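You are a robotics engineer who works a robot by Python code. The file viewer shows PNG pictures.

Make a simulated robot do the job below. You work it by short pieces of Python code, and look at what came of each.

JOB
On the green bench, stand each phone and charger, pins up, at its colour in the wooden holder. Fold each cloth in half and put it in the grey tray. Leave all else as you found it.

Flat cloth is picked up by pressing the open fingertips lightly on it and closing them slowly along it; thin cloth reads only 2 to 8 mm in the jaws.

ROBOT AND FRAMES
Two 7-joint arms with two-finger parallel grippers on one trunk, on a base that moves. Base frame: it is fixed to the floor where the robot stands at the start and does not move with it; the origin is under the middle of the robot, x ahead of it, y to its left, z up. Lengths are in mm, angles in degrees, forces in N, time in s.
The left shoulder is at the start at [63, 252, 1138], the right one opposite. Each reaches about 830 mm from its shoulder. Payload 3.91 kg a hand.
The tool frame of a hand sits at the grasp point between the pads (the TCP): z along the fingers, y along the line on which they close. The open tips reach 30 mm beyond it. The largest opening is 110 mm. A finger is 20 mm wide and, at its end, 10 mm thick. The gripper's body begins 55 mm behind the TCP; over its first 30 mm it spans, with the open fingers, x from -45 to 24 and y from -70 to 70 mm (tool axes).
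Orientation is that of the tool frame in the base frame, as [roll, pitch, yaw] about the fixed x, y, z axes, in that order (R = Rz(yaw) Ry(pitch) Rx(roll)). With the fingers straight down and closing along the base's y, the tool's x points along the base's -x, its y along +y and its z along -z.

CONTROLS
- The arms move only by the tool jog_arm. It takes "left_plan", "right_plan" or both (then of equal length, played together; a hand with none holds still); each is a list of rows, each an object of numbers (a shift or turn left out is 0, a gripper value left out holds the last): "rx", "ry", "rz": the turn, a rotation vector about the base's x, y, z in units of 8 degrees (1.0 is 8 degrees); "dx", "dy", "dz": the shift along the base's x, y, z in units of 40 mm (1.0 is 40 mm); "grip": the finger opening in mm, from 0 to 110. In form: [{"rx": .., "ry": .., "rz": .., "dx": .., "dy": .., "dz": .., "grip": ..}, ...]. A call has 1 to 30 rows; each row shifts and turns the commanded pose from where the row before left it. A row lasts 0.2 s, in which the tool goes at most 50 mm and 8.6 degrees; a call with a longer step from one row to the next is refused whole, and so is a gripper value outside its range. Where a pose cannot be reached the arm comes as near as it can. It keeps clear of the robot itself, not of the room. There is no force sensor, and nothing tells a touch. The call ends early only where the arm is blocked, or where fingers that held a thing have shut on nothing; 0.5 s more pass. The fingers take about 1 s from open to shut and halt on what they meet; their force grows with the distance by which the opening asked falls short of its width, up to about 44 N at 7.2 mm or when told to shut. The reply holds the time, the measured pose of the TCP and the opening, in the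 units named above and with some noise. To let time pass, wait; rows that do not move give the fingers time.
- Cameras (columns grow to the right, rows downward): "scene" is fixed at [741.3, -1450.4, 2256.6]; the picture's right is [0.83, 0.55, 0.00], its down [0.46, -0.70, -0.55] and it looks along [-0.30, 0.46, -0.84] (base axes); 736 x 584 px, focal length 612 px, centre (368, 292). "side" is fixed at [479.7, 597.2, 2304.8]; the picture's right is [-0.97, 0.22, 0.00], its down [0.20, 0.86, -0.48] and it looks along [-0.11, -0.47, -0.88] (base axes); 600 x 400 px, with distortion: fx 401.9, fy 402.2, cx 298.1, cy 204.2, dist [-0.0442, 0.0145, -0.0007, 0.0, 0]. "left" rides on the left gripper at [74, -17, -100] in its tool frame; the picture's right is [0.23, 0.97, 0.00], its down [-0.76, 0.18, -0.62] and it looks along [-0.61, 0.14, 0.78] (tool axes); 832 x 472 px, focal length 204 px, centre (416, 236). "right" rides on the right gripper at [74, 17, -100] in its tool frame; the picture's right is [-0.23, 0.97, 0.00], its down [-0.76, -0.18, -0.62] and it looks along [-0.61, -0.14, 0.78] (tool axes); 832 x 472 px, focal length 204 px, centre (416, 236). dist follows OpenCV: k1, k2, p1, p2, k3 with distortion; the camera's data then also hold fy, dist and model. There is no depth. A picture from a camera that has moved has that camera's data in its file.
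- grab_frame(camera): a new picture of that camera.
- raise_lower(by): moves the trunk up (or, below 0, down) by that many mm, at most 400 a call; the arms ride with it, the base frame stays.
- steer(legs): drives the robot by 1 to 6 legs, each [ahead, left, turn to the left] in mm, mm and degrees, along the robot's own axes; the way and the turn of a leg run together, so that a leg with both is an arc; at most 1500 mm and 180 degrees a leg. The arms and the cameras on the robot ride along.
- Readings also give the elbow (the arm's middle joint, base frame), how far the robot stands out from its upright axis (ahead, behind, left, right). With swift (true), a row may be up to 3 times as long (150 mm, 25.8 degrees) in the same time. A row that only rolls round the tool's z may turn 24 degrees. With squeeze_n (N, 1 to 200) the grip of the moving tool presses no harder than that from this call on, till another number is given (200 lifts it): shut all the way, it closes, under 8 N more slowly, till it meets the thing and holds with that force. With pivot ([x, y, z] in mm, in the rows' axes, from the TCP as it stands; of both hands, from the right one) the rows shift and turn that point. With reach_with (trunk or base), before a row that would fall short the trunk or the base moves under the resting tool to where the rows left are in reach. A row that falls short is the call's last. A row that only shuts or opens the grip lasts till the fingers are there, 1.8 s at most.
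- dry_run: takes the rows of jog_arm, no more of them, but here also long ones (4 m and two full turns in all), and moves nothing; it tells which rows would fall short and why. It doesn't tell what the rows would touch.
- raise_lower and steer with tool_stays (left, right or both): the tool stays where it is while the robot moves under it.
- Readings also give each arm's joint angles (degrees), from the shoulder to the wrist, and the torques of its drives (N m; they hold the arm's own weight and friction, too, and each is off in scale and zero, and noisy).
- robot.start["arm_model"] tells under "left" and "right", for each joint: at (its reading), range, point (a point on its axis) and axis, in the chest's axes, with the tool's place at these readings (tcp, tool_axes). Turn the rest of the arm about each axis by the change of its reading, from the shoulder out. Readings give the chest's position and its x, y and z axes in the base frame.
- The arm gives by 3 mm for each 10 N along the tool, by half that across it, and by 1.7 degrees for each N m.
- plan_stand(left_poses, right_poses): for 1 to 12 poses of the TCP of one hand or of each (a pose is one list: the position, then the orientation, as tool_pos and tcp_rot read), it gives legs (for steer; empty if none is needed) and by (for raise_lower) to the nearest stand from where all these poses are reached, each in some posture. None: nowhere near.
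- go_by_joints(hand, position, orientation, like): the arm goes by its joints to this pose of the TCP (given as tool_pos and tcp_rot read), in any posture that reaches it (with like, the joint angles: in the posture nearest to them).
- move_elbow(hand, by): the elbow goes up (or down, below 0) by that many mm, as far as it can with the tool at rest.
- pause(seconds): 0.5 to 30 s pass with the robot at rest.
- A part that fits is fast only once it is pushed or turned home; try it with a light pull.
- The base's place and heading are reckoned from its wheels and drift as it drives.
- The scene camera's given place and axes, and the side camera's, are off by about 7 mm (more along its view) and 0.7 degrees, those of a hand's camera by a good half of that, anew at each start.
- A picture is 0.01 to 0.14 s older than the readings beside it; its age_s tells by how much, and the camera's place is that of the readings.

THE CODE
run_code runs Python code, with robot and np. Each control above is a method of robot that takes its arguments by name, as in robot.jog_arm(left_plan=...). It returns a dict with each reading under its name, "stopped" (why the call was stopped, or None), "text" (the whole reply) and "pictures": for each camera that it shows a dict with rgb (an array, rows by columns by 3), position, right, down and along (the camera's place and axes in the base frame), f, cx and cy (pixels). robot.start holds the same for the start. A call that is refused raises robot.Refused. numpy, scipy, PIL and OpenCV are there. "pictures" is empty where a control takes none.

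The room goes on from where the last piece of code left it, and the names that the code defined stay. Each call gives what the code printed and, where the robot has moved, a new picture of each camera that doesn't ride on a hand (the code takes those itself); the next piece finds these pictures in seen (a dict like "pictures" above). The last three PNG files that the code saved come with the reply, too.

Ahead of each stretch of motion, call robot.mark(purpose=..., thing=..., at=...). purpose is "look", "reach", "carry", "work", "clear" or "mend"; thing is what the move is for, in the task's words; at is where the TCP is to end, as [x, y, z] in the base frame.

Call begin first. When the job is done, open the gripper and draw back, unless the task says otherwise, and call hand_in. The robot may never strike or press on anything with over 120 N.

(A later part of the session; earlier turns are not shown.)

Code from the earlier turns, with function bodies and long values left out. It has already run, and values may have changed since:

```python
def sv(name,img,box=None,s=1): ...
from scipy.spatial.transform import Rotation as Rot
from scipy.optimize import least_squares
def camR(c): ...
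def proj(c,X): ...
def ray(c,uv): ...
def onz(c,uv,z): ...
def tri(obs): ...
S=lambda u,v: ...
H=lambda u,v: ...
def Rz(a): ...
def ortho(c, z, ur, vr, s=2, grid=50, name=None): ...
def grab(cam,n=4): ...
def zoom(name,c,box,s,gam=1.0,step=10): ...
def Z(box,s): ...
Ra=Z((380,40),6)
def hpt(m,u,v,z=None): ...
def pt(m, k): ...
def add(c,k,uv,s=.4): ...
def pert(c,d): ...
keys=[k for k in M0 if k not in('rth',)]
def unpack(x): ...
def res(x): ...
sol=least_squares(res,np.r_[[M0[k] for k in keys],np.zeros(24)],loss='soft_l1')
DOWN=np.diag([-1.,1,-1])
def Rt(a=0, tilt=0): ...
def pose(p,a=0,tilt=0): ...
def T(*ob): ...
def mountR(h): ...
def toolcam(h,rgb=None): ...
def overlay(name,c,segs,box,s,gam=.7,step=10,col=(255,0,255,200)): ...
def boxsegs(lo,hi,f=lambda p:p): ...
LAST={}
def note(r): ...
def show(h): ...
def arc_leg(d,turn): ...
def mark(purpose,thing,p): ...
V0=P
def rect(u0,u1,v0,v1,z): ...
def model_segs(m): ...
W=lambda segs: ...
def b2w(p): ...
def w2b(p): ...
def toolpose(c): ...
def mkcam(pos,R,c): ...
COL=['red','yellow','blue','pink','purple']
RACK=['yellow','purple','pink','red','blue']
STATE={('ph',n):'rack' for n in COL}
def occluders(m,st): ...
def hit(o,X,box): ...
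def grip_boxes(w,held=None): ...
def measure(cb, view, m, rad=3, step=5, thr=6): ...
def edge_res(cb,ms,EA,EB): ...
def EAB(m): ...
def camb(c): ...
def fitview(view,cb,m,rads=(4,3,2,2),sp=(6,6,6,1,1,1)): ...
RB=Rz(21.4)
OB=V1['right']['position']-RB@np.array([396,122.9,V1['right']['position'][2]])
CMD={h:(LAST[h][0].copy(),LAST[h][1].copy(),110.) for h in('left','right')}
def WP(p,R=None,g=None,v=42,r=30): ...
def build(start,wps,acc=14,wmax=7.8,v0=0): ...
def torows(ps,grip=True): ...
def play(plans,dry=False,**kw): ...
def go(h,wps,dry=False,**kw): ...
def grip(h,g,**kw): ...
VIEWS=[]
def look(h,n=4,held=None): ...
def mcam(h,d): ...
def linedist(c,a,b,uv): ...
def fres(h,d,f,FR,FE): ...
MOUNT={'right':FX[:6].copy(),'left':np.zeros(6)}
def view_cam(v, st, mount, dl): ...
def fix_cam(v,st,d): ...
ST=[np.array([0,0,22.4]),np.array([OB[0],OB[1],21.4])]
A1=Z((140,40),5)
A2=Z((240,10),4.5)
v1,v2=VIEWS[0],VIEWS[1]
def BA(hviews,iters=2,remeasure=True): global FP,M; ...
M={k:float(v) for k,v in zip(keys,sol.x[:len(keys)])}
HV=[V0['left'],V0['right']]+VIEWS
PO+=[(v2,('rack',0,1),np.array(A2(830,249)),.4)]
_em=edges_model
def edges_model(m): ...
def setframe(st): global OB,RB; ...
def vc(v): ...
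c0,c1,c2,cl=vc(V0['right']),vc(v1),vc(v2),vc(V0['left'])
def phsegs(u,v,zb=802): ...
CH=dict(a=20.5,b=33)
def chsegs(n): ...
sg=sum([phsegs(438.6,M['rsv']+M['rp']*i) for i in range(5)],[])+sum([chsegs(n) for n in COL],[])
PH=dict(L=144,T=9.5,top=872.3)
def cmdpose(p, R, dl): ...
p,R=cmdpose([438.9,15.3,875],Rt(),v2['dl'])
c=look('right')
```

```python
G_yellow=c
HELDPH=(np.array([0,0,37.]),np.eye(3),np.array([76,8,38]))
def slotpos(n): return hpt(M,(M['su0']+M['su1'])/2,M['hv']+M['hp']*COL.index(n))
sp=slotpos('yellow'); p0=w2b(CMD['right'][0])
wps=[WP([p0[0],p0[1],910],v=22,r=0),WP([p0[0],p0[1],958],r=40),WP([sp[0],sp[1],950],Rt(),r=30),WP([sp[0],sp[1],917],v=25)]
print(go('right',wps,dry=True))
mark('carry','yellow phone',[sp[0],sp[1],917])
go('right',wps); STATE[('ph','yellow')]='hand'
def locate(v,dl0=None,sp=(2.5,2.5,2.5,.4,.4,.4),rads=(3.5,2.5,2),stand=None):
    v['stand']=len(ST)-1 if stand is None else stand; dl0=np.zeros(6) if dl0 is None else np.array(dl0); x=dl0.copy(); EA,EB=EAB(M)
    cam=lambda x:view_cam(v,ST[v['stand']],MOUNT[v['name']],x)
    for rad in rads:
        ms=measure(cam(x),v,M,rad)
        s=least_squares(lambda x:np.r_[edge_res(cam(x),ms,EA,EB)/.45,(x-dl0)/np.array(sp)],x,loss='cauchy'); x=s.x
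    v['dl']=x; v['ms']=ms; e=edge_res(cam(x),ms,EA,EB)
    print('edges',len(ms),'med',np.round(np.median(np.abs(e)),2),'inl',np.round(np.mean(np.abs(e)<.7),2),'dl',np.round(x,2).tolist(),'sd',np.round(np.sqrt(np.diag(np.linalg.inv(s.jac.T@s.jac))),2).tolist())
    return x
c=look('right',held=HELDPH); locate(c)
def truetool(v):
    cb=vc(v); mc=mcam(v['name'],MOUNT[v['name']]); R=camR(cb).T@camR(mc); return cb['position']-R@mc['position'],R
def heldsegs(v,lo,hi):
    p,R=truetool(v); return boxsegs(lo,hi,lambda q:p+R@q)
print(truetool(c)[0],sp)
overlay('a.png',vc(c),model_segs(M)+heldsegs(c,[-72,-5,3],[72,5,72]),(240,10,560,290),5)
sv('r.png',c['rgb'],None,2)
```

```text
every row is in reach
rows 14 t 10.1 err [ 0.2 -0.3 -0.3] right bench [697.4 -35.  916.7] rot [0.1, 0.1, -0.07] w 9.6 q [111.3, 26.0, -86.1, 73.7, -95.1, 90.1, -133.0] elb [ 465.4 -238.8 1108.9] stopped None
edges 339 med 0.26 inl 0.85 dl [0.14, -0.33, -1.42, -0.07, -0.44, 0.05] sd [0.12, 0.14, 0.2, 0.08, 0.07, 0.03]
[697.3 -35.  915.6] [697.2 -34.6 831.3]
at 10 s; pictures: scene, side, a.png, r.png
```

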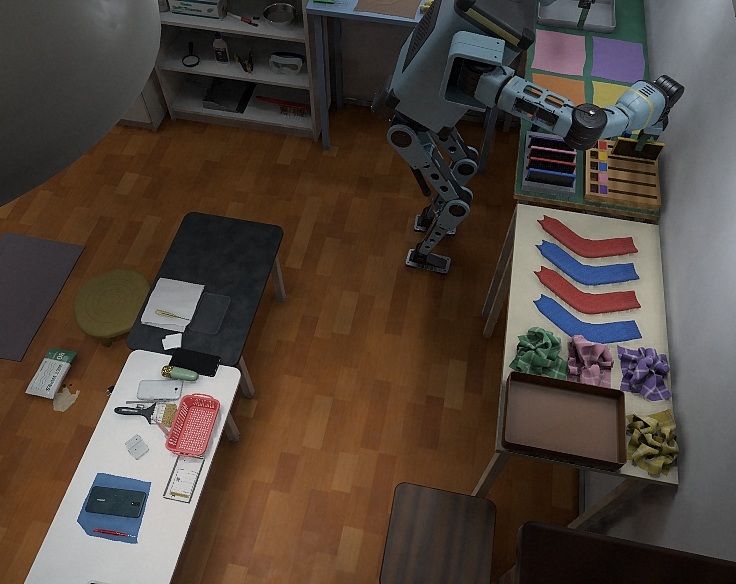

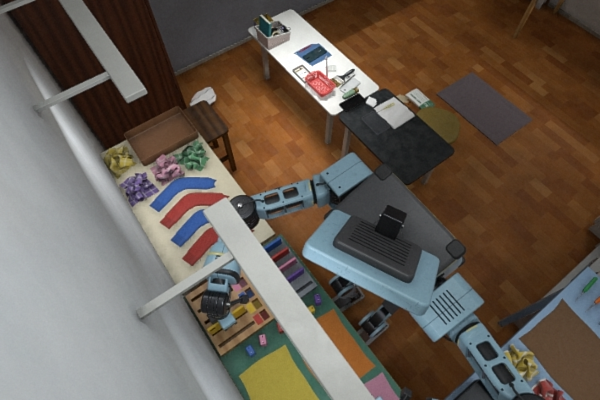

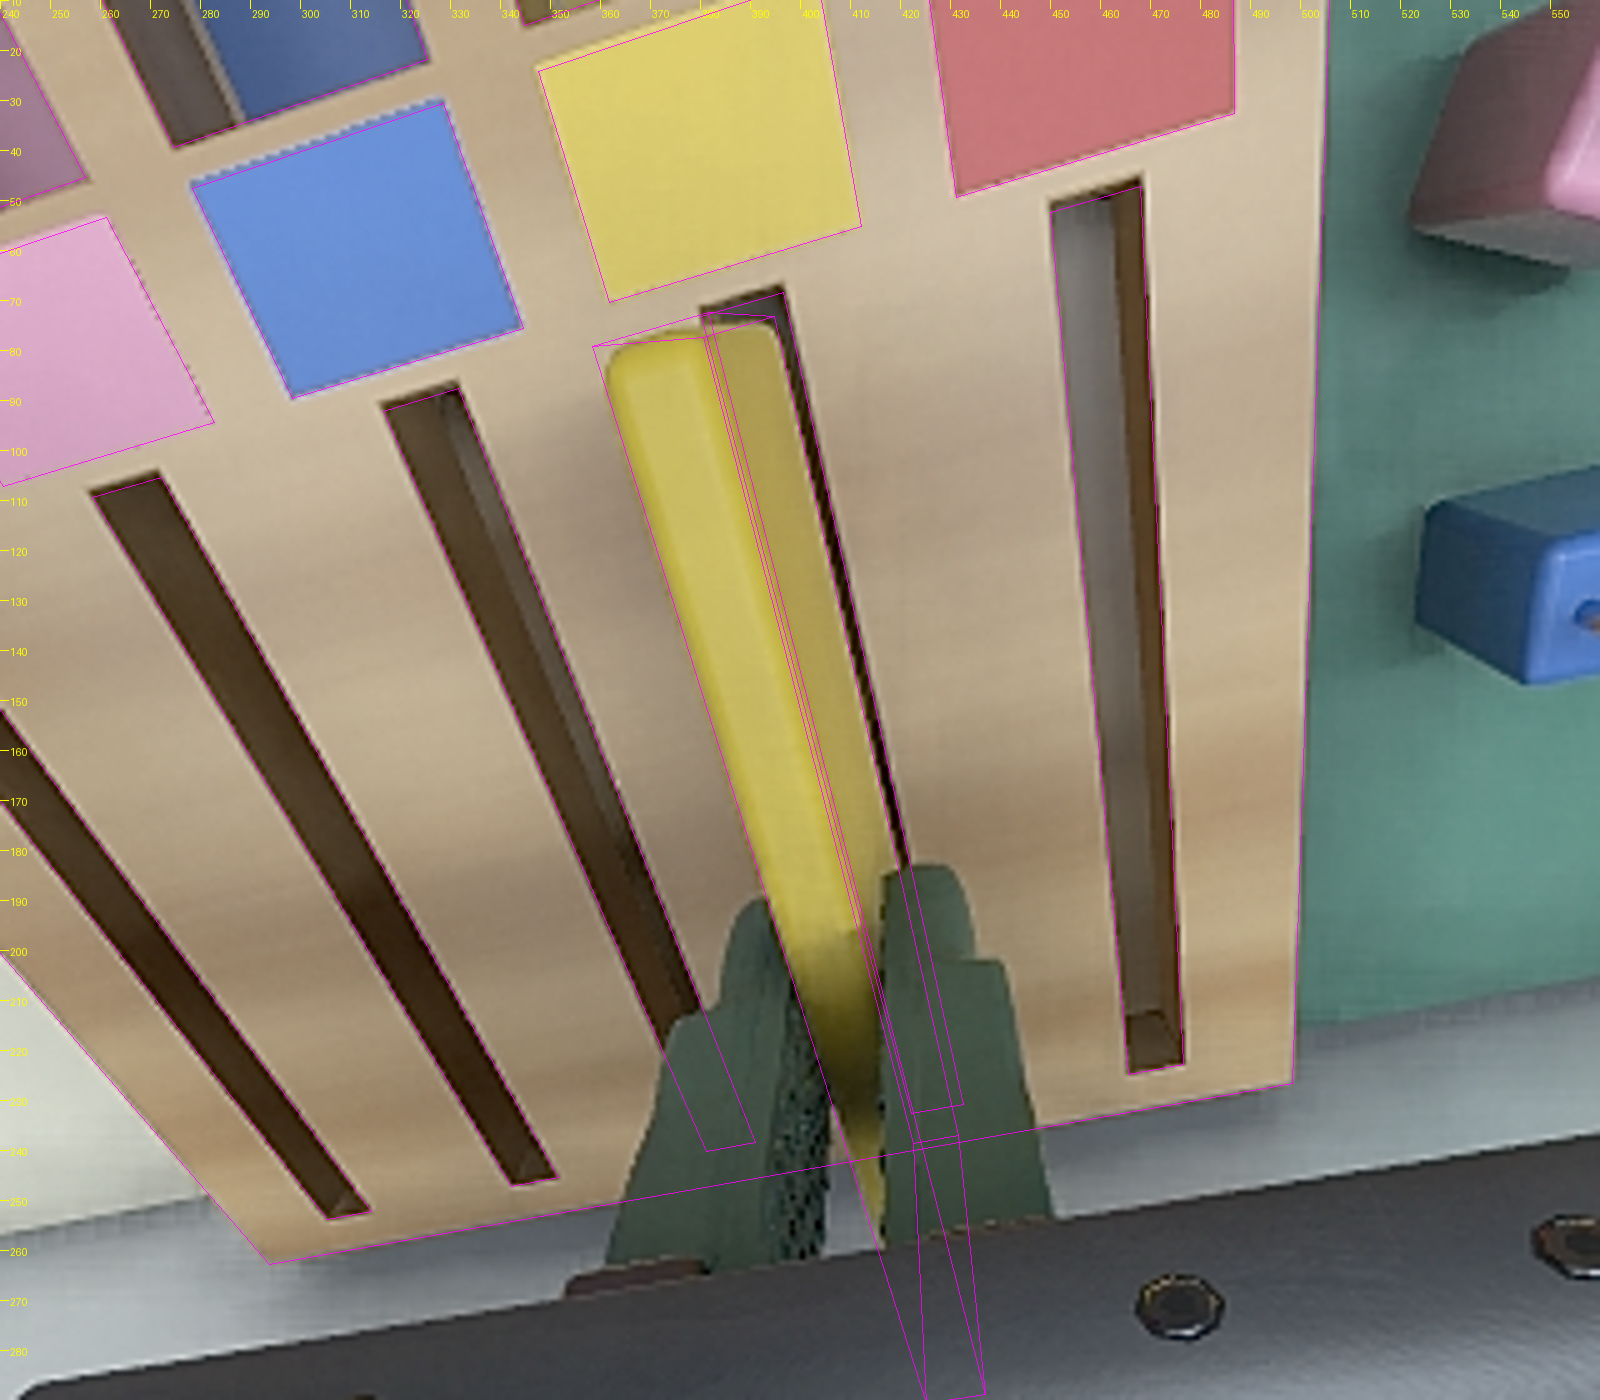

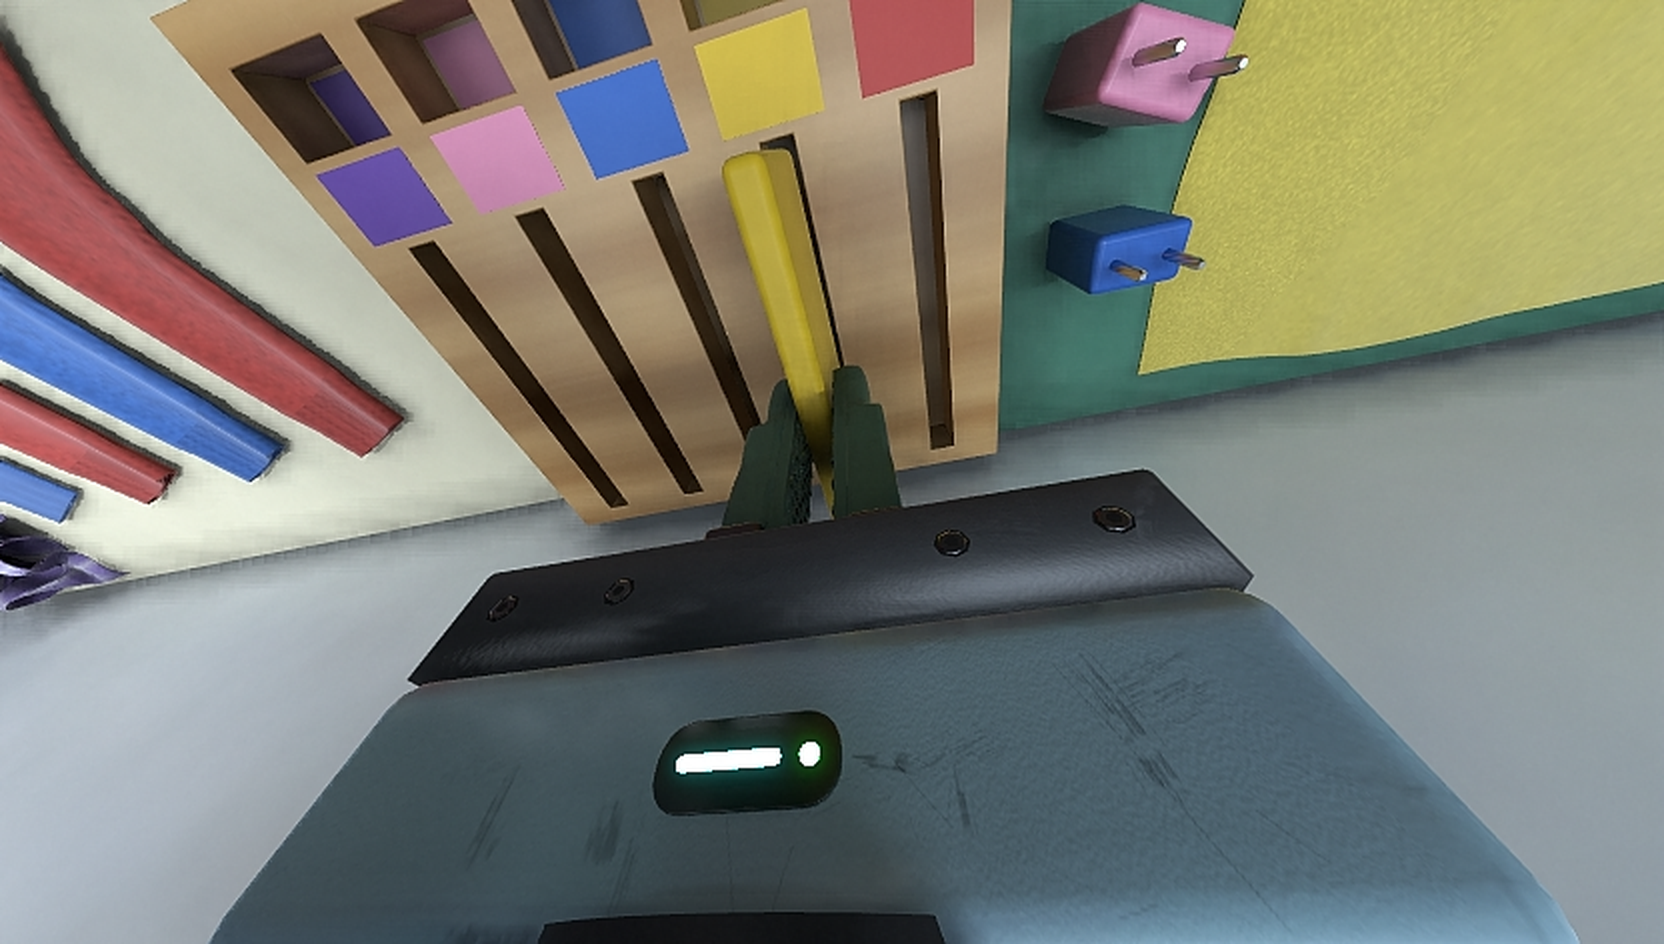

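```python
def edges_model(m): return _em(m)
v4=VIEWS[-1]; v3=VIEWS[-2]; locate(v3,v2['dl'],sp=(1,1,1,.2,.2,.2))
_measure=measure
def measure(cb,view,m,rad=3,**kw):
    ms=_measure(cb,view,m,rad,**kw); E=edges_model(m)
    keep=[]
    for q in ms:
        tag=E[int(q[0])][2]; ok=True
        if tag[0]=='c' and tag[2]==3 or tag[0]=='p' and tag[2]==1:
            v=m['hv']+m['hp']*tag[1]; ok=np.linalg.norm(proj(cb,hpt(m,m['cu0'],v))-proj(cb,hpt(m,m['pu1'],v)))>4
        keep.append(ok)
    return ms[np.array(keep,bool)] if len(ms) else ms
A4=Z((240,10),5)
PO+=[(v4,('pin','pink',-1,1),np.array(H(1181,46)),.7),(v4,('pin','pink',1,1),np.array(H(1243,63)),.7),(v4,('pin','blue',-1,1),np.array(H(1143,275)),.7),(v4,('pin','blue',1,1),np.array(H(1201,263)),.7),(v4,('tab','y_fr'),np.array(H(1138,374)),.7)]
HV=[V0['left'],V0['right']]+VIEWS
s=BA(HV,2); setframe(ST[1])
def onplane(c,uv,ax,val): d=ray(c,uv); p=c['position']; return p+d*(val-p[ax])/d[ax]
cb=vc(v4)
print('slot floor',onplane(cb,A4(1145,1012),0,M['su1']),onplane(cb,A4(1165,1010),1,M['hv']+M['sw']/2))
print('pocket floor',onplane(cb,A4(240,120),1,M['hv']-100-M['pw']/2),onplane(cb,H(422,38),1,M['hv']-150-M['pw']/2),onplane(cb,H(422,38),0,M['pu0']))
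p,R=truetool(v4); print(p,slotpos('yellow'),np.round(Rot.from_matrix(R@DOWN.T).as_euler('xyz',degrees=True),2).tolist())
p3,R3=truetool(v3); print('at grasp',p3,np.round(Rot.from_matrix(R3@DOWN.T).as_euler('xyz',degrees=True),2).tolist())
overlay('a.png',cb,model_segs(M)+heldsegs(v4,[-72,-5,3],[72,5,72]),(340,55,440,125),14,step=5)
overlay('b.png',cb,model_segs(M),(70,0,330,130),6)
```

```text
edges 21 med 0.09 inl 1.0 dl [0.02, 0.3, 0.36, 0.09, 0.05, 0.0] sd [0.23, 0.25, 1.0, 0.2, 0.2, 0.05]
{'th': 22.4, 'zt': 800.1, 'ru0': 355.8, 'ru1': 521.4, 'rv0': 40.1, 'rv1': -209.2, 'rz': 826.4, 'rsu0': 363.8, 'rsu1': 513.0, 'rsv': 15.5, 'rp': -50.0, 'rsw': 12.1, 'hu0': 551.7, 'hu1': 781.1, 'hv0': 45.2, 'hv1': -213.7, 'hz': 832.3, 'hv': 15.4, 'hp': -49.9, 'pu0': 566.1, 'pu1': 591.5, 'pw': 37.3, 'cu0': 594.6, 'cu1': 618.6, 'cw': 37.0, 'su0': 621.9, 'su1': 770.5, 'sw': 12.8, 'bu': 339.8, 'bv': -226.0, 'hth': 0.0, 'pinsep': 18.9, 'pinz0': 846.7, 'pinz1': 864.5, 'purple_u': 388.0, 'purple_v': 83.4, 'purple_a': -24.2, 'yellow_u': 436.0, 'yellow_v': 99.5, 'yellow_a': -97.5, 'red_u': 555.6, 'red_v': 86.7, 'red_a': -15.5, 'pink_u': 632.2, 'pink_v': 87.1, 'pink_a': -22.3, 'blue_u': 687.1, 'blue_v': 91.7, 'blue_a': -1.4, 'o_fr_u': 547.8, 'o_fr_v': 133.0, 'y_nr_u': 575.5, 'y_nr_v': 140.3, 'o_fl_u': 553.0, 'o_fl_v': 380.5, 'y_nl_u': 581.4, 'y_nl_v': 386.2, 'u_nr_u': 576.7, 'u_nr_v': 415.1, 'y_fr_u': 767.0, 'y_fr_v': 133.2, 'u_fr_u': 766.4, 'u_fr_v': 411.7, 'u_fl_u': 772.5, 'u_fl_v': 656.0, 'p_fr_u': 547.0, 'p_fr_v': 409.1, 'rth': 0.0}
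ST [[5.7, -0.68, 22.65], [3.6, 1.12, 21.56]] mount {'right': [-5.16, 0.39, -1.85, -0.25, -0.06, -0.52], 'left': [-1.79, 1.22, 3.13, 0.02, -0.39, -0.07]} FP [ 9.8  1.1 35.3] rms 0.4211152218791551
left 0 [ 492.6  203.7 1003.3] 17 [1.19, 0.25, -1.56, -0.08, -0.16, 0.04]
right 0 [ 324.  -162.7 1028.8] 35 [-0.39, 0.05, 0.4, 0.08, -0.03, -0.04]
right 1 [ 459.8  101.6 1028.6] 74 [-0.51, -0.32, -0.16, 0.07, 0.03, -0.04]
right 1 [427.5  13.6 924.9] 22 [0.31, 0.2, 0.67, 0.09, 0.05, 0.01]
right 1 [438.   15.4 875.4] 21 [-0.05, 0.43, 0.02, 0.0, -0.0, -0.0]
right 1 [697.1 -34.7 917. ] 383 [0.23, -0.3, -0.64, -0.05, -0.21, 0.04]
slot floor [770.5  17.6 809.2] [768.7  21.8 812.5]
pocket floor [ 585.5 -103.3  806.3] [ 566.1 -153.3  804.9] [ 566.1 -153.3  804.9]
[697.1 -34.9 916.3] [696.2 -34.5 832.3] [0.0, -0.14, -0.18]
at grasp [437.8  15.9 875.4] [-0.15, -0.12, -0.21]
at 10 s; pictures: a.png, b.png
```

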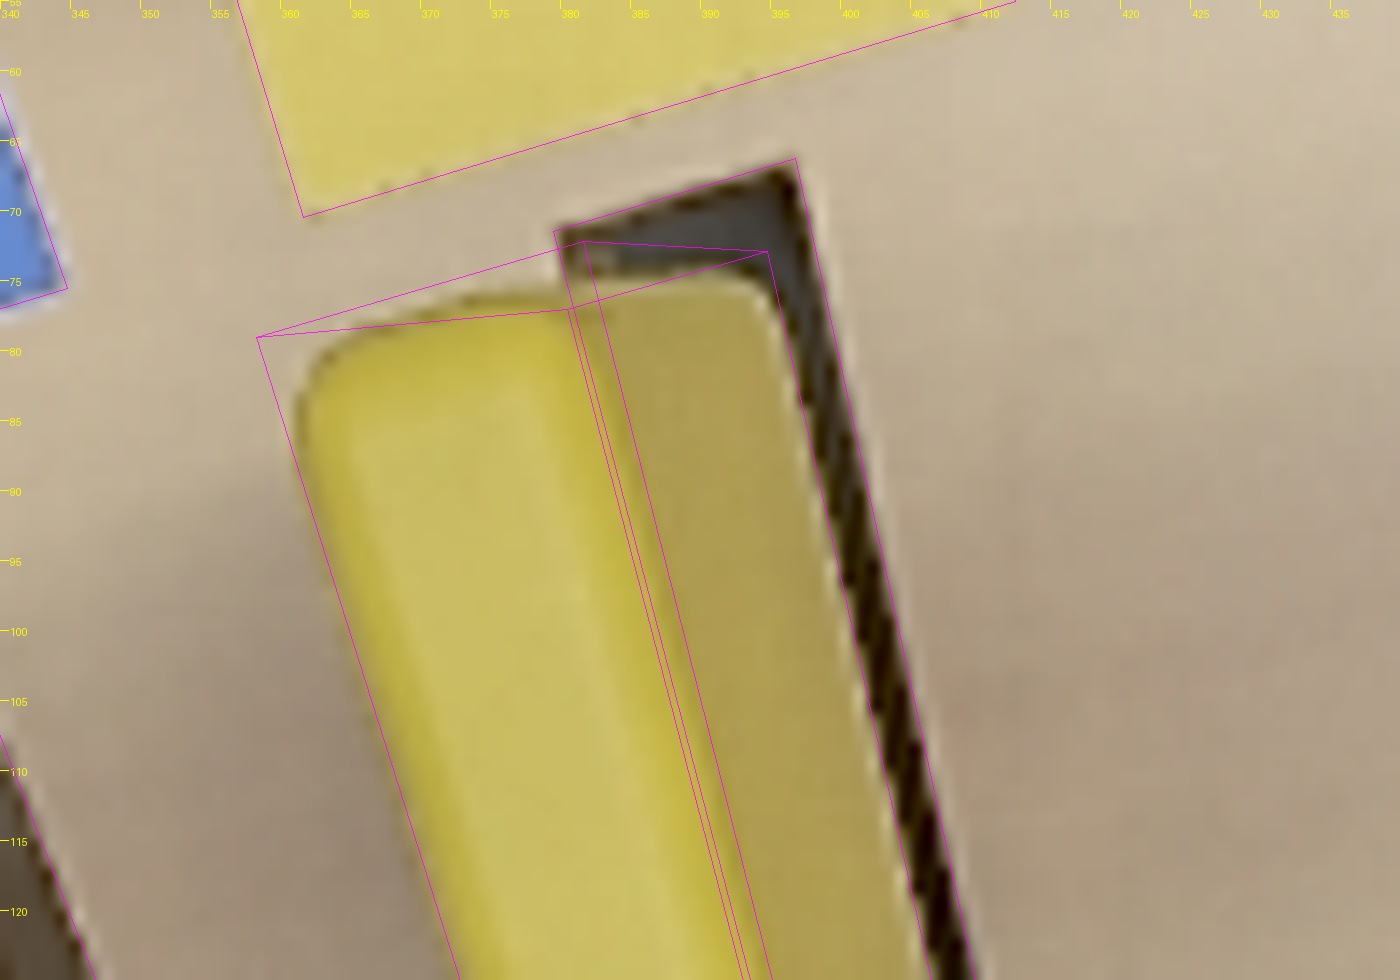

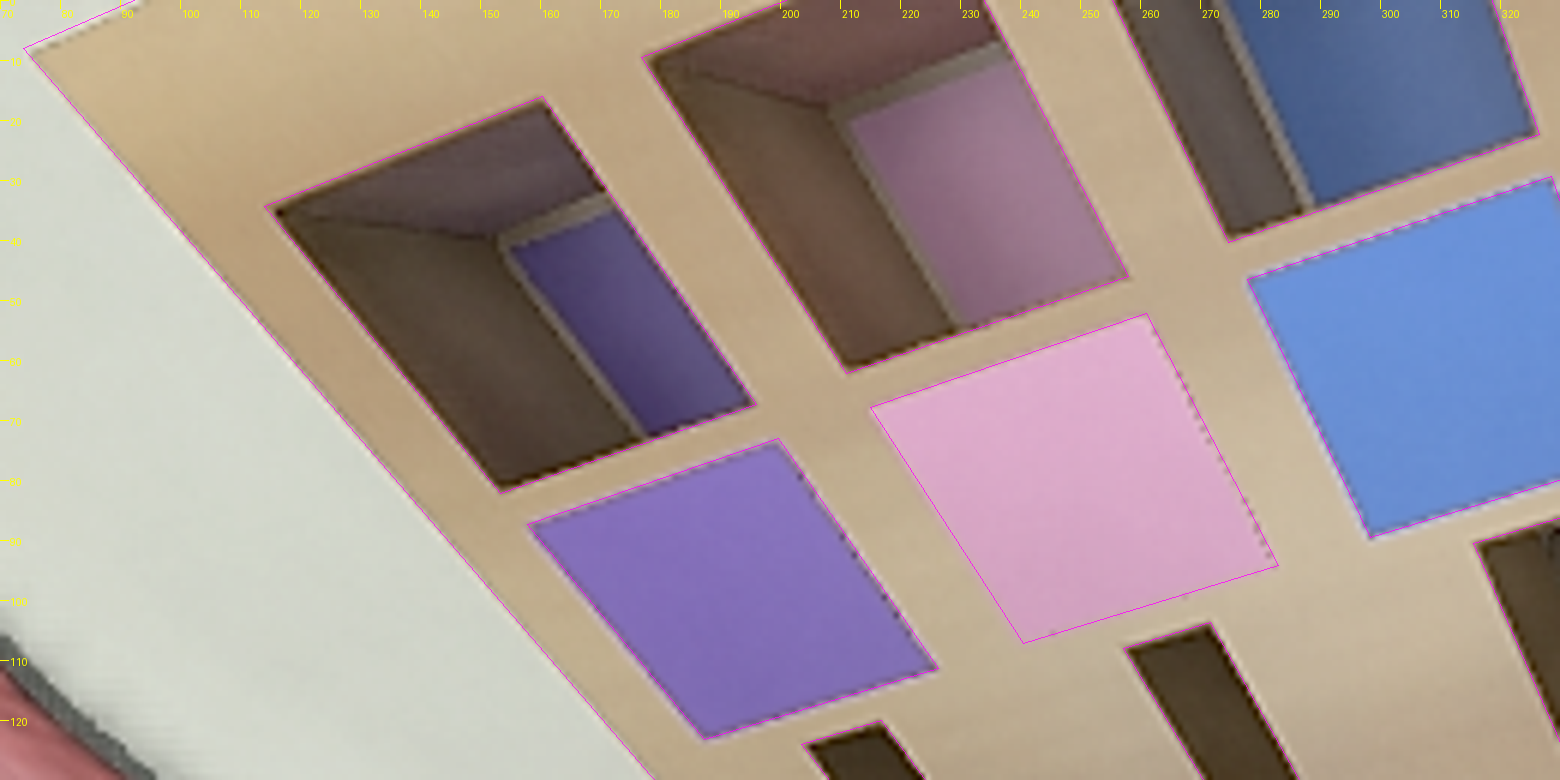

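```python
print(onplane(cb,(208,17.5),0,M['pu0']),onplane(cb,(208,17.5),1,M['hv']-150-M['pw']/2),onplane(cb,(70+497/6,238/6),1,M['hv']-200-M['pw']/2))
PH['top']=873
def corr(v,h,ptarget,Rtarget):
    # commanded pose that brings the true tool from where view v saw it to the target (bench)
    p,R=truetool(v); dR=RB@(Rtarget@R.T)@RB.T
    return w2b(CMD[h][0])+(np.asarray(ptarget)-p), dR@CMD[h][1]
def insert_phone(n,v,du=0.6,z=877.5):
    sp=slotpos(n); p,R=corr(v,'right',[sp[0]-du,sp[1],z],Rz(M['hth'])@DOWN)
    print('to',p,'from',w2b(CMD['right'][0]))
    mark('carry',n+' phone',p)
    return go('right',[WP([p[0],p[1],911],R,v=8,r=2),WP([p[0],p[1],897],R,v=9,r=0),WP(p,R,v=14)])
r=insert_phone('yellow',v4,.7); print(r['right_joint torques'])
c=look('right',held=HELDPH); locate(c,v4['dl']); print(truetool(c)[0])
overlay('a.png',vc(c),model_segs(M)+heldsegs(c,[-72.7,-5,3],[71.3,5,44]),(280,10,520,290),5)
```

```text
[ 566.1 -152.4  808.6] [ 565.7 -153.3  807.2] [ 566.  -203.3  806.7]
to [695.3 -34.1 878.2] from [697.  -34.5 917. ]
rows 5 t 11.3 err [-0.3 -0.4  1.8] right bench [695.  -34.5 880. ] rot [0.1, 0.1, 0.44] w 9.6 q [108.1, 25.9, -87.3, 73.3, -97.1, 86.7, -133.6] elb [ 463.5 -238.3 1091.1] stopped None
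[20.35, -0.16, 8.65, 0.43, -0.06, -0.08, -0.12]
edges 405 med 0.1 inl 0.99 dl [0.28, -0.13, -0.38, -0.13, -0.25, 0.03] sd [0.05, 0.06, 0.1, 0.04, 0.04, 0.01]
[695.1 -34.6 879.8]
at 11 s; pictures: scene, side, a.png
```

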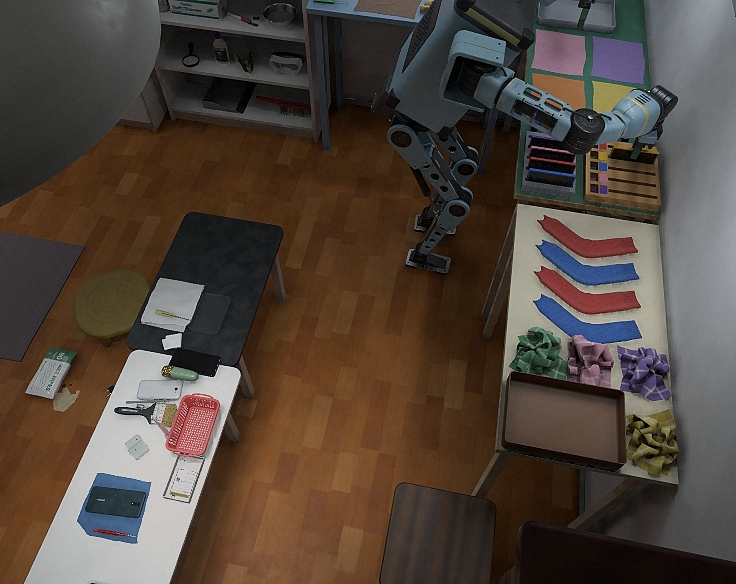

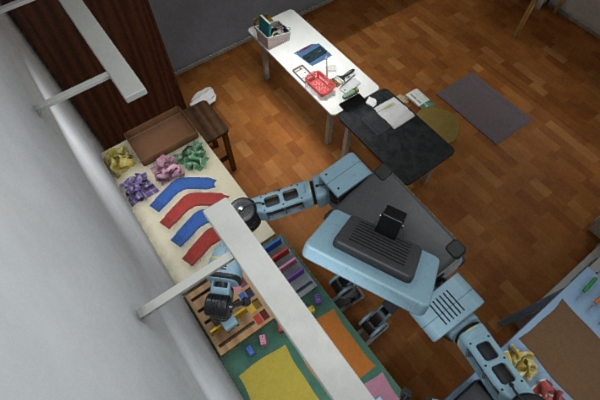

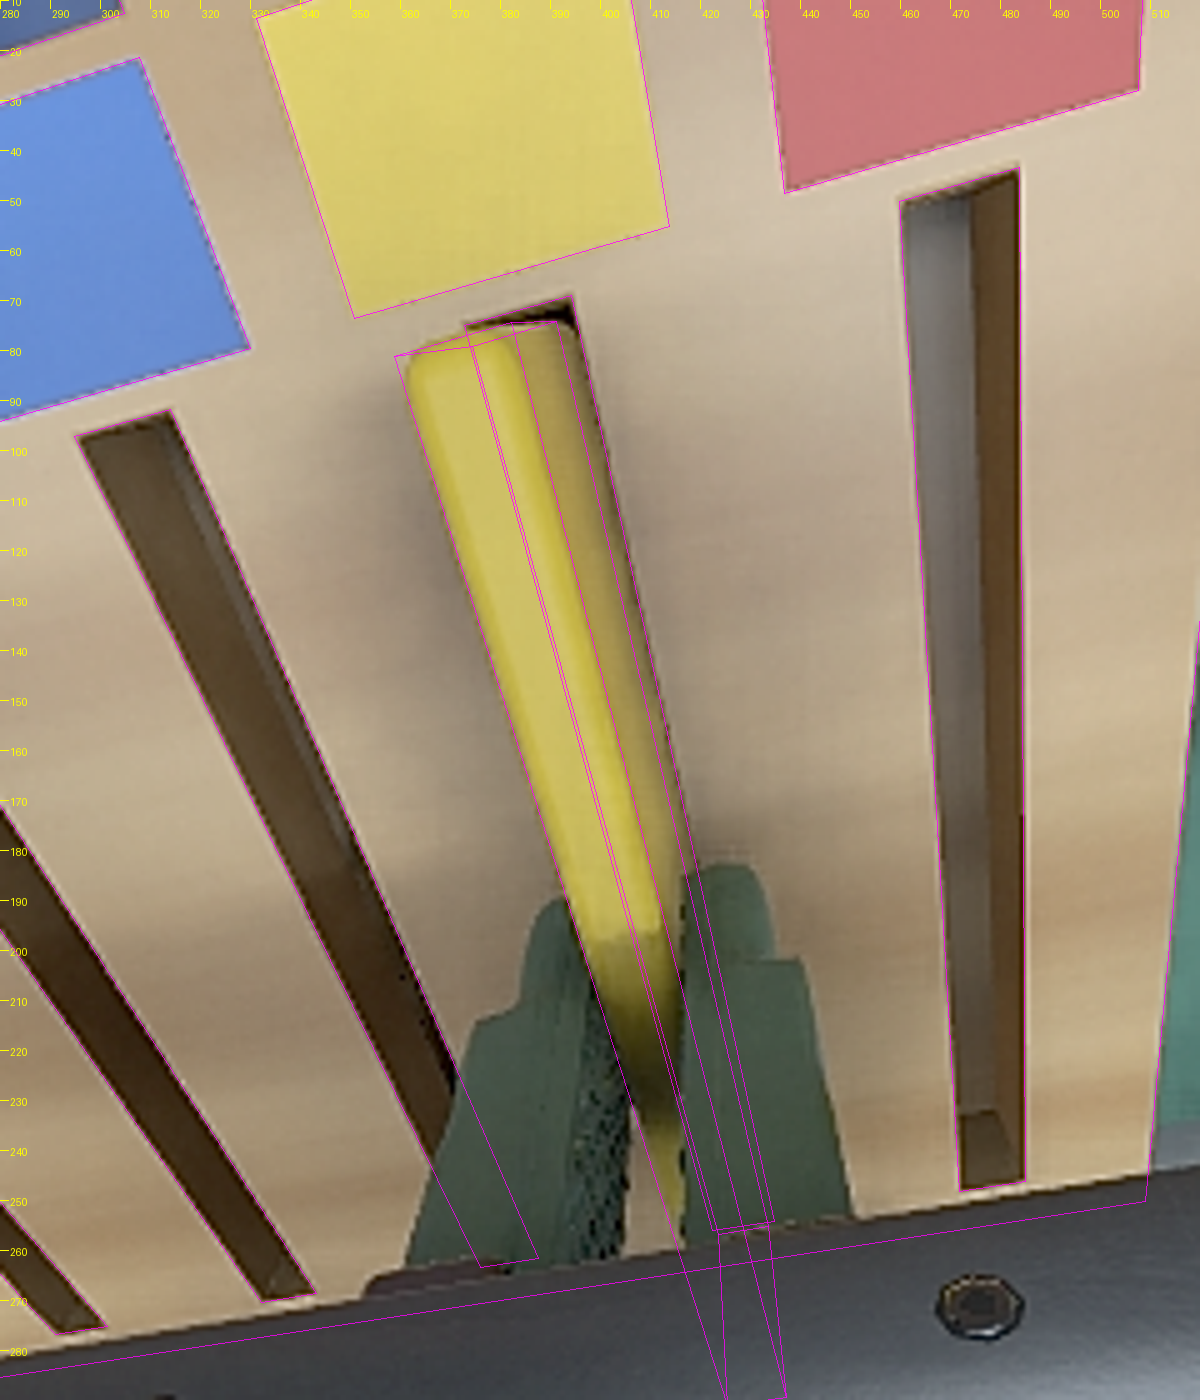

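```python
DL_rack=np.array([0.1,0.3,0.2,.03,0,0]); DL_hold=np.array([0.25,-0.2,-0.5,-.08,-.22,.03])
def release_up(thing,g,nextp):
    mark('clear',thing,w2b(CMD['right'][0])); grip('right',g)
def fetch_phone(n,zup=935):
    tgt=[(M['rsu0']+M['rsu1'])/2,M['rsv']+M['rp']*RACK.index(n),875]
    p,R=cmdpose(tgt,Rt(),DL_rack); p0=w2b(CMD['right'][0])
    wps=[WP([p0[0],p0[1],zup],r=22),WP([p[0],p[1],zup],R,r=22),WP([p[0],p[1],900],r=0,v=30),WP(p,R,v=22)]
    t=go('right',wps,dry=True); assert t.startswith('every'),t
    mark('reach',n+' phone',p); go('right',wps); grip('right',0,squeeze_n=25)
    c=look('right',2,held=HELDPH); locate(c,DL_rack,sp=(1,1,1,.2,.2,.2)); q=truetool(c)[0]; print('grasp at',q,'wanted',tgt); STATE[('ph',n)]='hand'
    assert 8<LAST['right'][2]<11.5
    return c,tgt[0]-q[0]
def carry_phone(n,du):
    sp=slotpos(n); p0=w2b(CMD['right'][0]); p,R=cmdpose([sp[0]-du,sp[1],917],Rt(),DL_hold)
    wps=[WP([p0[0],p0[1],905],v=22,r=0),WP([p0[0],p0[1],966],r=30),WP([p[0],p[1],966],R,r=28),WP(p,R,v=28)]
    t=go('right',wps,dry=True); assert t.startswith('every'),t
    mark('carry',n+' phone',p); go('right',wps)
    c=look('right',3,held=HELDPH); locate(c,DL_hold); p,R=truetool(c); print('hover',p,'slot',sp,np.round(Rot.from_matrix(R@DOWN.T).as_euler('xyz',degrees=True),2).tolist())
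    overlay('a.png',vc(c),model_segs(M)+heldsegs(c,[-72-du,-5,3],[72-du,5,72]),(280,30,520,280),5)
    return c
release_up('yellow phone',30,None); STATE[('ph','yellow')]='holder'
g,du=fetch_phone('purple'); hv_=carry_phone('purple',du)
```

```text
right bench [694.9 -34.4 877.7] rot [0.0, 0.1, 0.44] w 29.6 q [107.9, 25.8, -87.4, 73.2, -97.2, 86.5, -133.7] elb [ 463.7 -237.  1090. ] stopped None
rows 14 t 15.0 err [-0.2 -0.   0.1] right bench [438.1 -34.9 874.9] rot [-0.3, 0.0, -0.06] w 29.6 q [103.4, 46.5, -91.2, 134.7, -104.1, 89.0, -92.2] elb [ 397.3 -339.9 1079.1] stopped None
right bench [438.1 -34.9 874.8] rot [-0.3, 0.0, 0.04] w 9.9 q [103.4, 46.5, -91.2, 134.7, -104.1, 89.1, -92.2] elb [ 397.3 -339.9 1079.1] stopped None
edges 52 med 0.12 inl 1.0 dl [0.25, 0.46, -0.34, -0.0, -0.01, -0.02] sd [0.18, 0.26, 0.73, 0.2, 0.17, 0.05]
grasp at [438.1 -34.3 874.7] wanted [438.4129650635813, -34.51272340725218, 875]
rows 15 t 19.8 err [0.1 0.4 0.2] right bench [ 695.8 -183.5  917.7] rot [-0.0, 0.2, 0.04] w 9.6 q [109.8, 42.0, -84.0, 74.5, -95.1, 90.3, -148.3] elb [ 419.1 -319.5 1110.2] stopped None
edges 177 med 0.07 inl 1.0 dl [0.66, -0.46, -0.86, -0.15, -0.26, 0.01] sd [0.15, 0.11, 0.19, 0.06, 0.09, 0.03]
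hover [ 696.4 -184.   917.2] slot [ 696.3 -184.1  832.3] [-0.13, -0.07, -0.1]
at 20 s; pictures: scene, side, a.png
```

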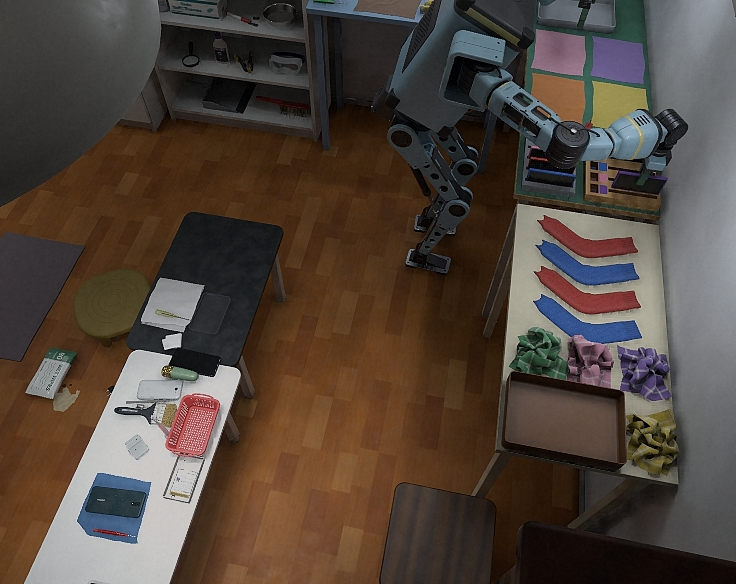

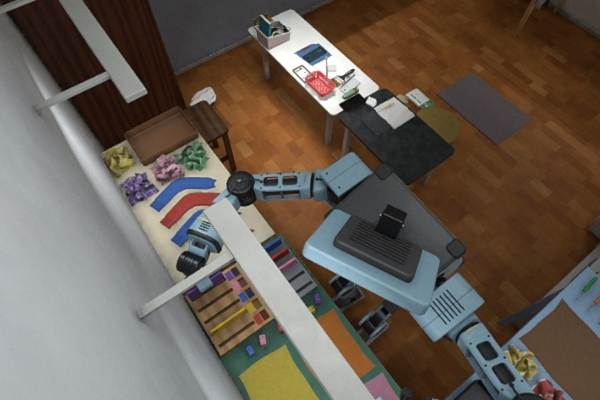

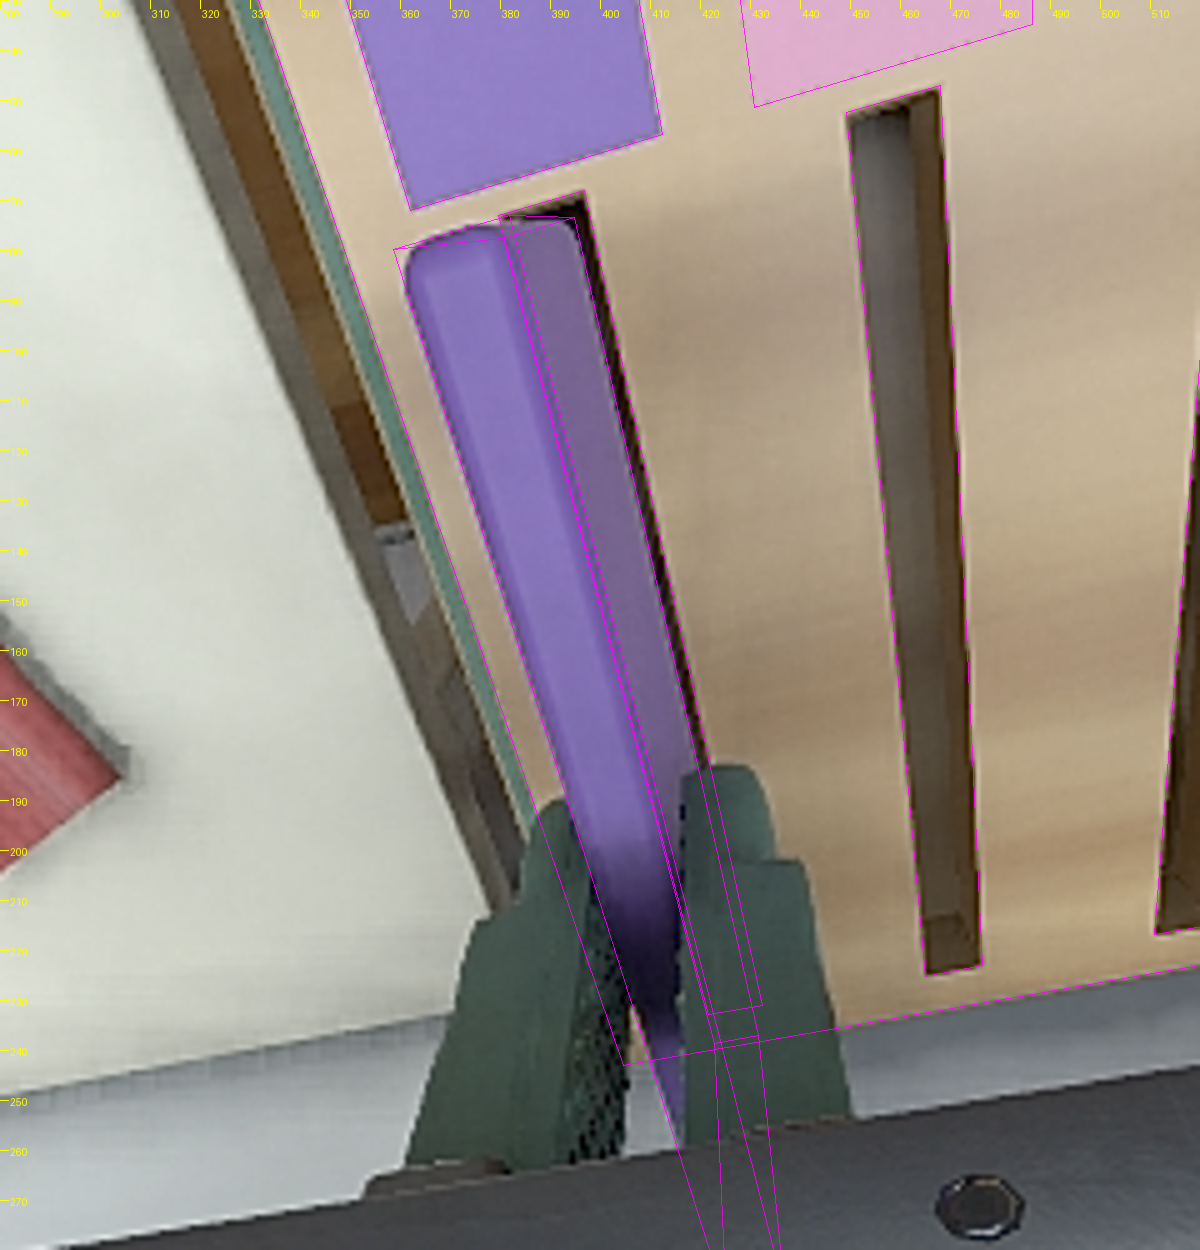

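```python
def corr(v,h,ptarget,Rtarget,k=.5):
    p,R=truetool(v); dR=RB@(Rtarget@R.T)@RB.T
    pa,Ra_=w2b(CMD[h][0])+(np.asarray(ptarget)-p), dR@CMD[h][1]
    pb,Rb_=cmdpose(ptarget,RB@Rtarget,v['dl'])
    return k*pa+(1-k)*pb, Rot.from_matrix([Ra_,Rb_]).mean([k,1-k]).as_matrix()
def seat_phone(n,hv,du):
    r=insert_phone(n,hv,du,878.3)
    c=look('right',2,held=HELDPH); locate(c,hv['dl']); p=truetool(c)[0]; print('seated at',p)
    assert p[2]<882.5 and not r['stopped']
    release_up(n+' phone',30,None); STATE[('ph',n)]='holder'
seat_phone('purple',hv_,du)
g,du=fetch_phone('pink'); hv_=carry_phone('pink',du)
```

```text
to [ 695.4 -183.9  878.9] from [ 695.7 -183.9  917.5]
rows 5 t 21.1 err [ 0.4 -0.4  0.6] right bench [ 695.8 -184.3  879.5] rot [-0.0, 0.2, -0.06] w 9.6 q [106.3, 41.5, -84.8, 73.4, -96.8, 86.4, -148.9] elb [ 418.2 -316.9 1092.9] stopped None
edges 141 med 0.09 inl 1.0 dl [0.44, -0.29, -0.86, -0.13, -0.31, 0.01] sd [0.11, 0.07, 0.19, 0.05, 0.11, 0.03]
seated at [ 696.  -184.5  878.9]
right bench [ 695.5 -183.2  879.4] rot [0.0, 0.1, 0.04] w 29.6 q [106.3, 41.4, -84.8, 73.5, -96.8, 86.4, -148.7] elb [ 419.2 -317.4 1093. ] stopped None
rows 14 t 24.8 err [-0.2  0.4  0.3] right bench [438.1 -84.4 875.1] rot [-0.3, 0.1, -0.06] w 29.6 q [102.8, 56.6, -90.7, 136.5, -104.2, 87.4, -100.3] elb [ 354.6 -379.8 1088.1] stopped None
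right bench [438.  -84.6 874.9] rot [-0.3, 0.0, -0.06] w 9.9 q [102.8, 56.7, -90.7, 136.6, -104.2, 87.4, -100.3] elb [ 354.6 -379.8 1088.1] stopped None
edges 80 med 0.13 inl 0.99 dl [0.31, 0.15, 0.06, -0.05, -0.3, -0.09] sd [0.18, 0.18, 0.54, 0.2, 0.16, 0.05]
grasp at [438.1 -84.3 875.2] wanted [438.4129650635813, -84.48281688067773, 875]
rows 14 t 29.4 err [ 0.   0.  -0.2] right bench [ 695.7 -134.   917.3] rot [0.0, 0.2, 0.04] w 9.6 q [109.6, 37.4, -83.7, 75.9, -95.8, 90.8, -142.4] elb [ 434.3 -297.7 1107.2] stopped None
edges 213 med 0.07 inl 1.0 dl [0.42, -0.55, -0.37, -0.09, -0.27, -0.0] sd [0.15, 0.14, 0.16, 0.07, 0.1, 0.03]
hover [ 696.  -134.4  917.3] slot [ 696.2 -134.2  832.3] [-0.12, -0.09, -0.11]
at 29 s; pictures: scene, side, a.png
```

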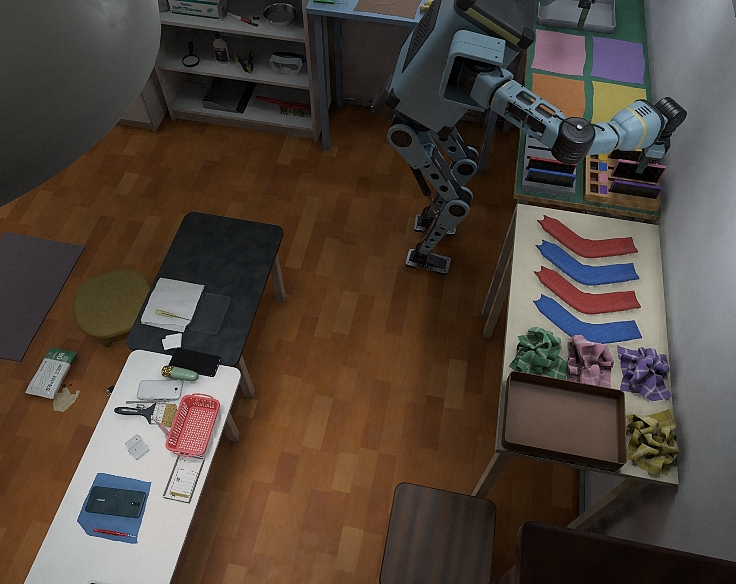

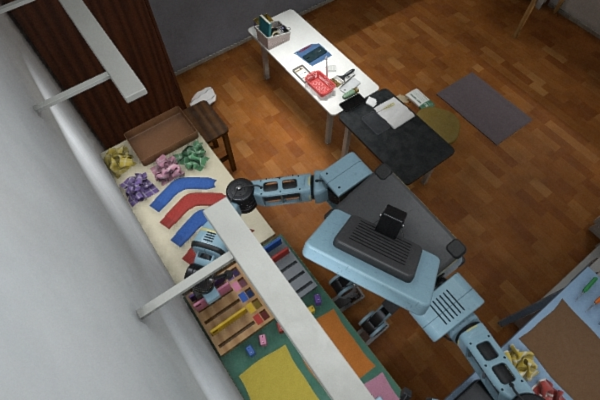

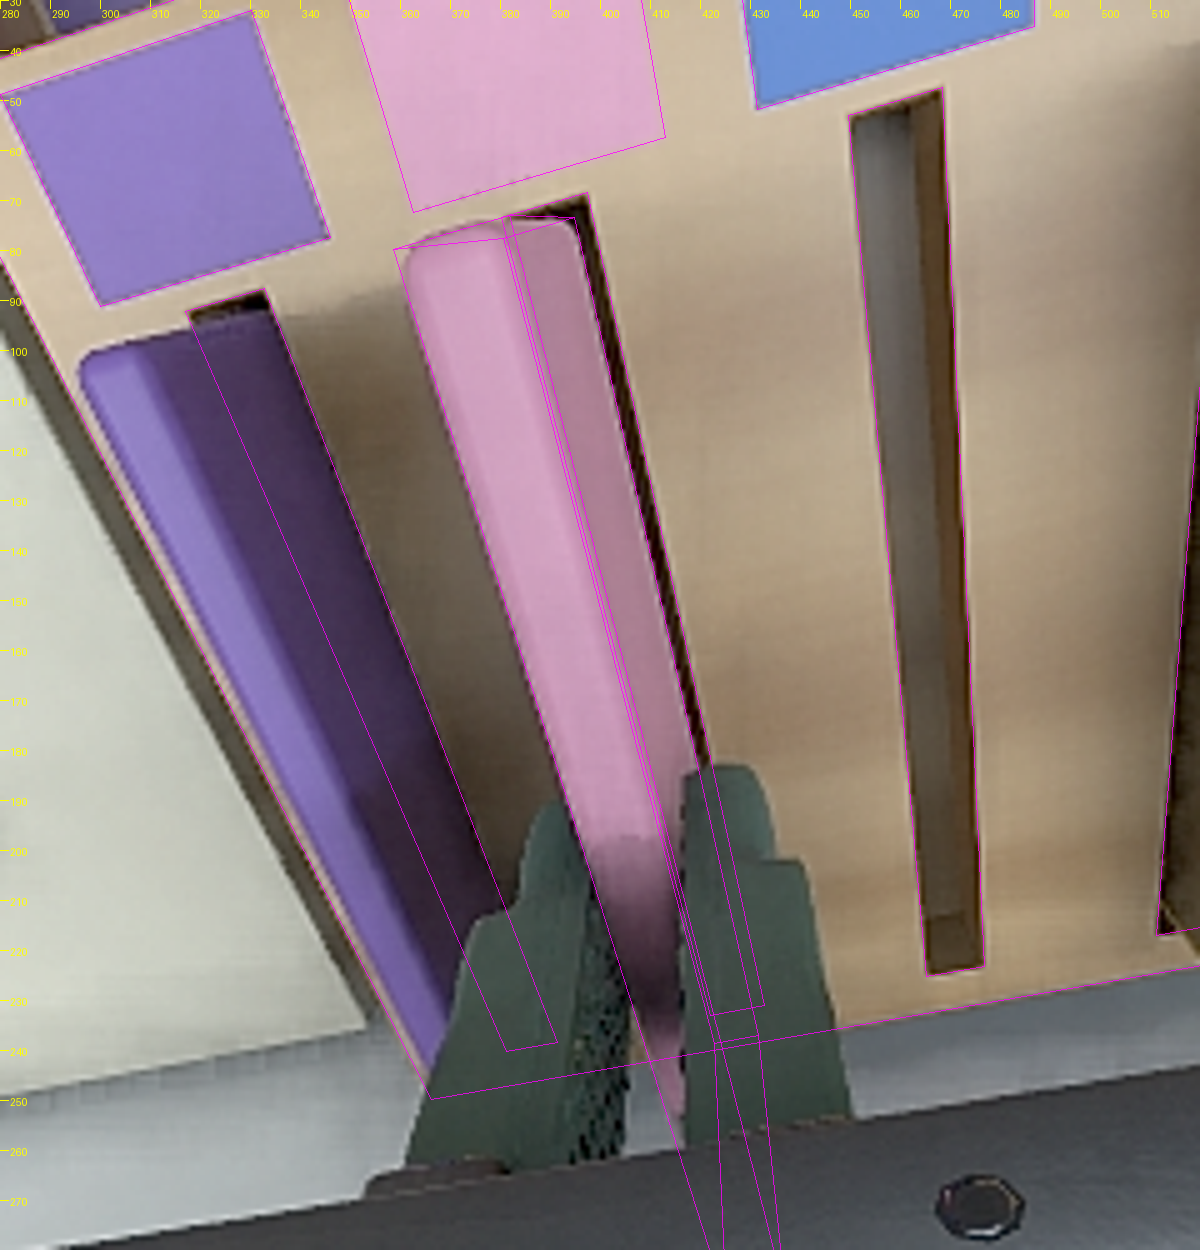

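```python
seat_phone('pink',hv_,du)
g,du=fetch_phone('blue'); hv_=carry_phone('blue',du)
```

```text
to [ 695.6 -133.8  878.6] from [ 695.7 -134.   917.5]
rows 5 t 30.7 err [0.1 0.5 1. ] right bench [ 695.7 -133.3  879.6] rot [-0.1, 0.1, -0.06] w 9.6 q [107.2, 36.9, -86.3, 74.8, -96.7, 86.3, -142.7] elb [ 434.2 -295.3 1094. ] stopped None
edges 184 med 0.08 inl 0.99 dl [0.35, -0.24, -1.42, -0.06, -0.32, 0.01] sd [0.09, 0.08, 0.15, 0.06, 0.11, 0.02]
seated at [ 695.9 -133.6  878.4]
right bench [ 695.8 -133.5  878.3] rot [-0.1, 0.1, -0.06] w 29.6 q [107.1, 36.9, -86.3, 74.8, -96.8, 86.2, -142.7] elb [ 434.3 -295.3 1092.9] stopped None
rows 14 t 34.5 err [-0.6  0.2 -0.4] right bench [ 437.7 -184.6  874.4] rot [-0.2, 0.1, -0.06] w 29.6 q [99.2, 75.6, -86.9, 135.3, -102.8, 83.7, -120.2] elb [ 260.1 -431.9 1106. ] stopped None
right bench [ 437.8 -184.3  875.3] rot [-0.2, 0.1, -0.06] w 9.9 q [99.3, 75.6, -86.7, 135.4, -102.7, 83.8, -120.2] elb [ 260.1 -431.9 1106. ] stopped None
edges 105 med 0.14 inl 0.99 dl [0.57, -0.38, 0.11, -0.1, -0.39, -0.12] sd [0.17, 0.1, 0.25, 0.06, 0.11, 0.08]
grasp at [ 438.1 -184.8  875.6] wanted [438.4129650635813, -184.42300382752882, 875]
rows 15 t 39.3 err [ 0.3  0.  -0.2] right bench [696.  -84.1 917.3] rot [-0.1, 0.1, 0.04] w 9.6 q [110.5, 32.1, -84.7, 75.9, -95.6, 90.8, -137.1] elb [ 450.4 -270.6 1106.9] stopped None
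edges 251 med 0.09 inl 1.0 dl [0.57, -0.33, -1.31, -0.06, -0.16, 0.02] sd [0.18, 0.15, 0.15, 0.08, 0.12, 0.02]
hover [696.1 -84.4 916.3] slot [696.2 -84.4 832.3] [-0.18, -0.02, -0.1]
at 39 s; pictures: scene, side, a.png
```

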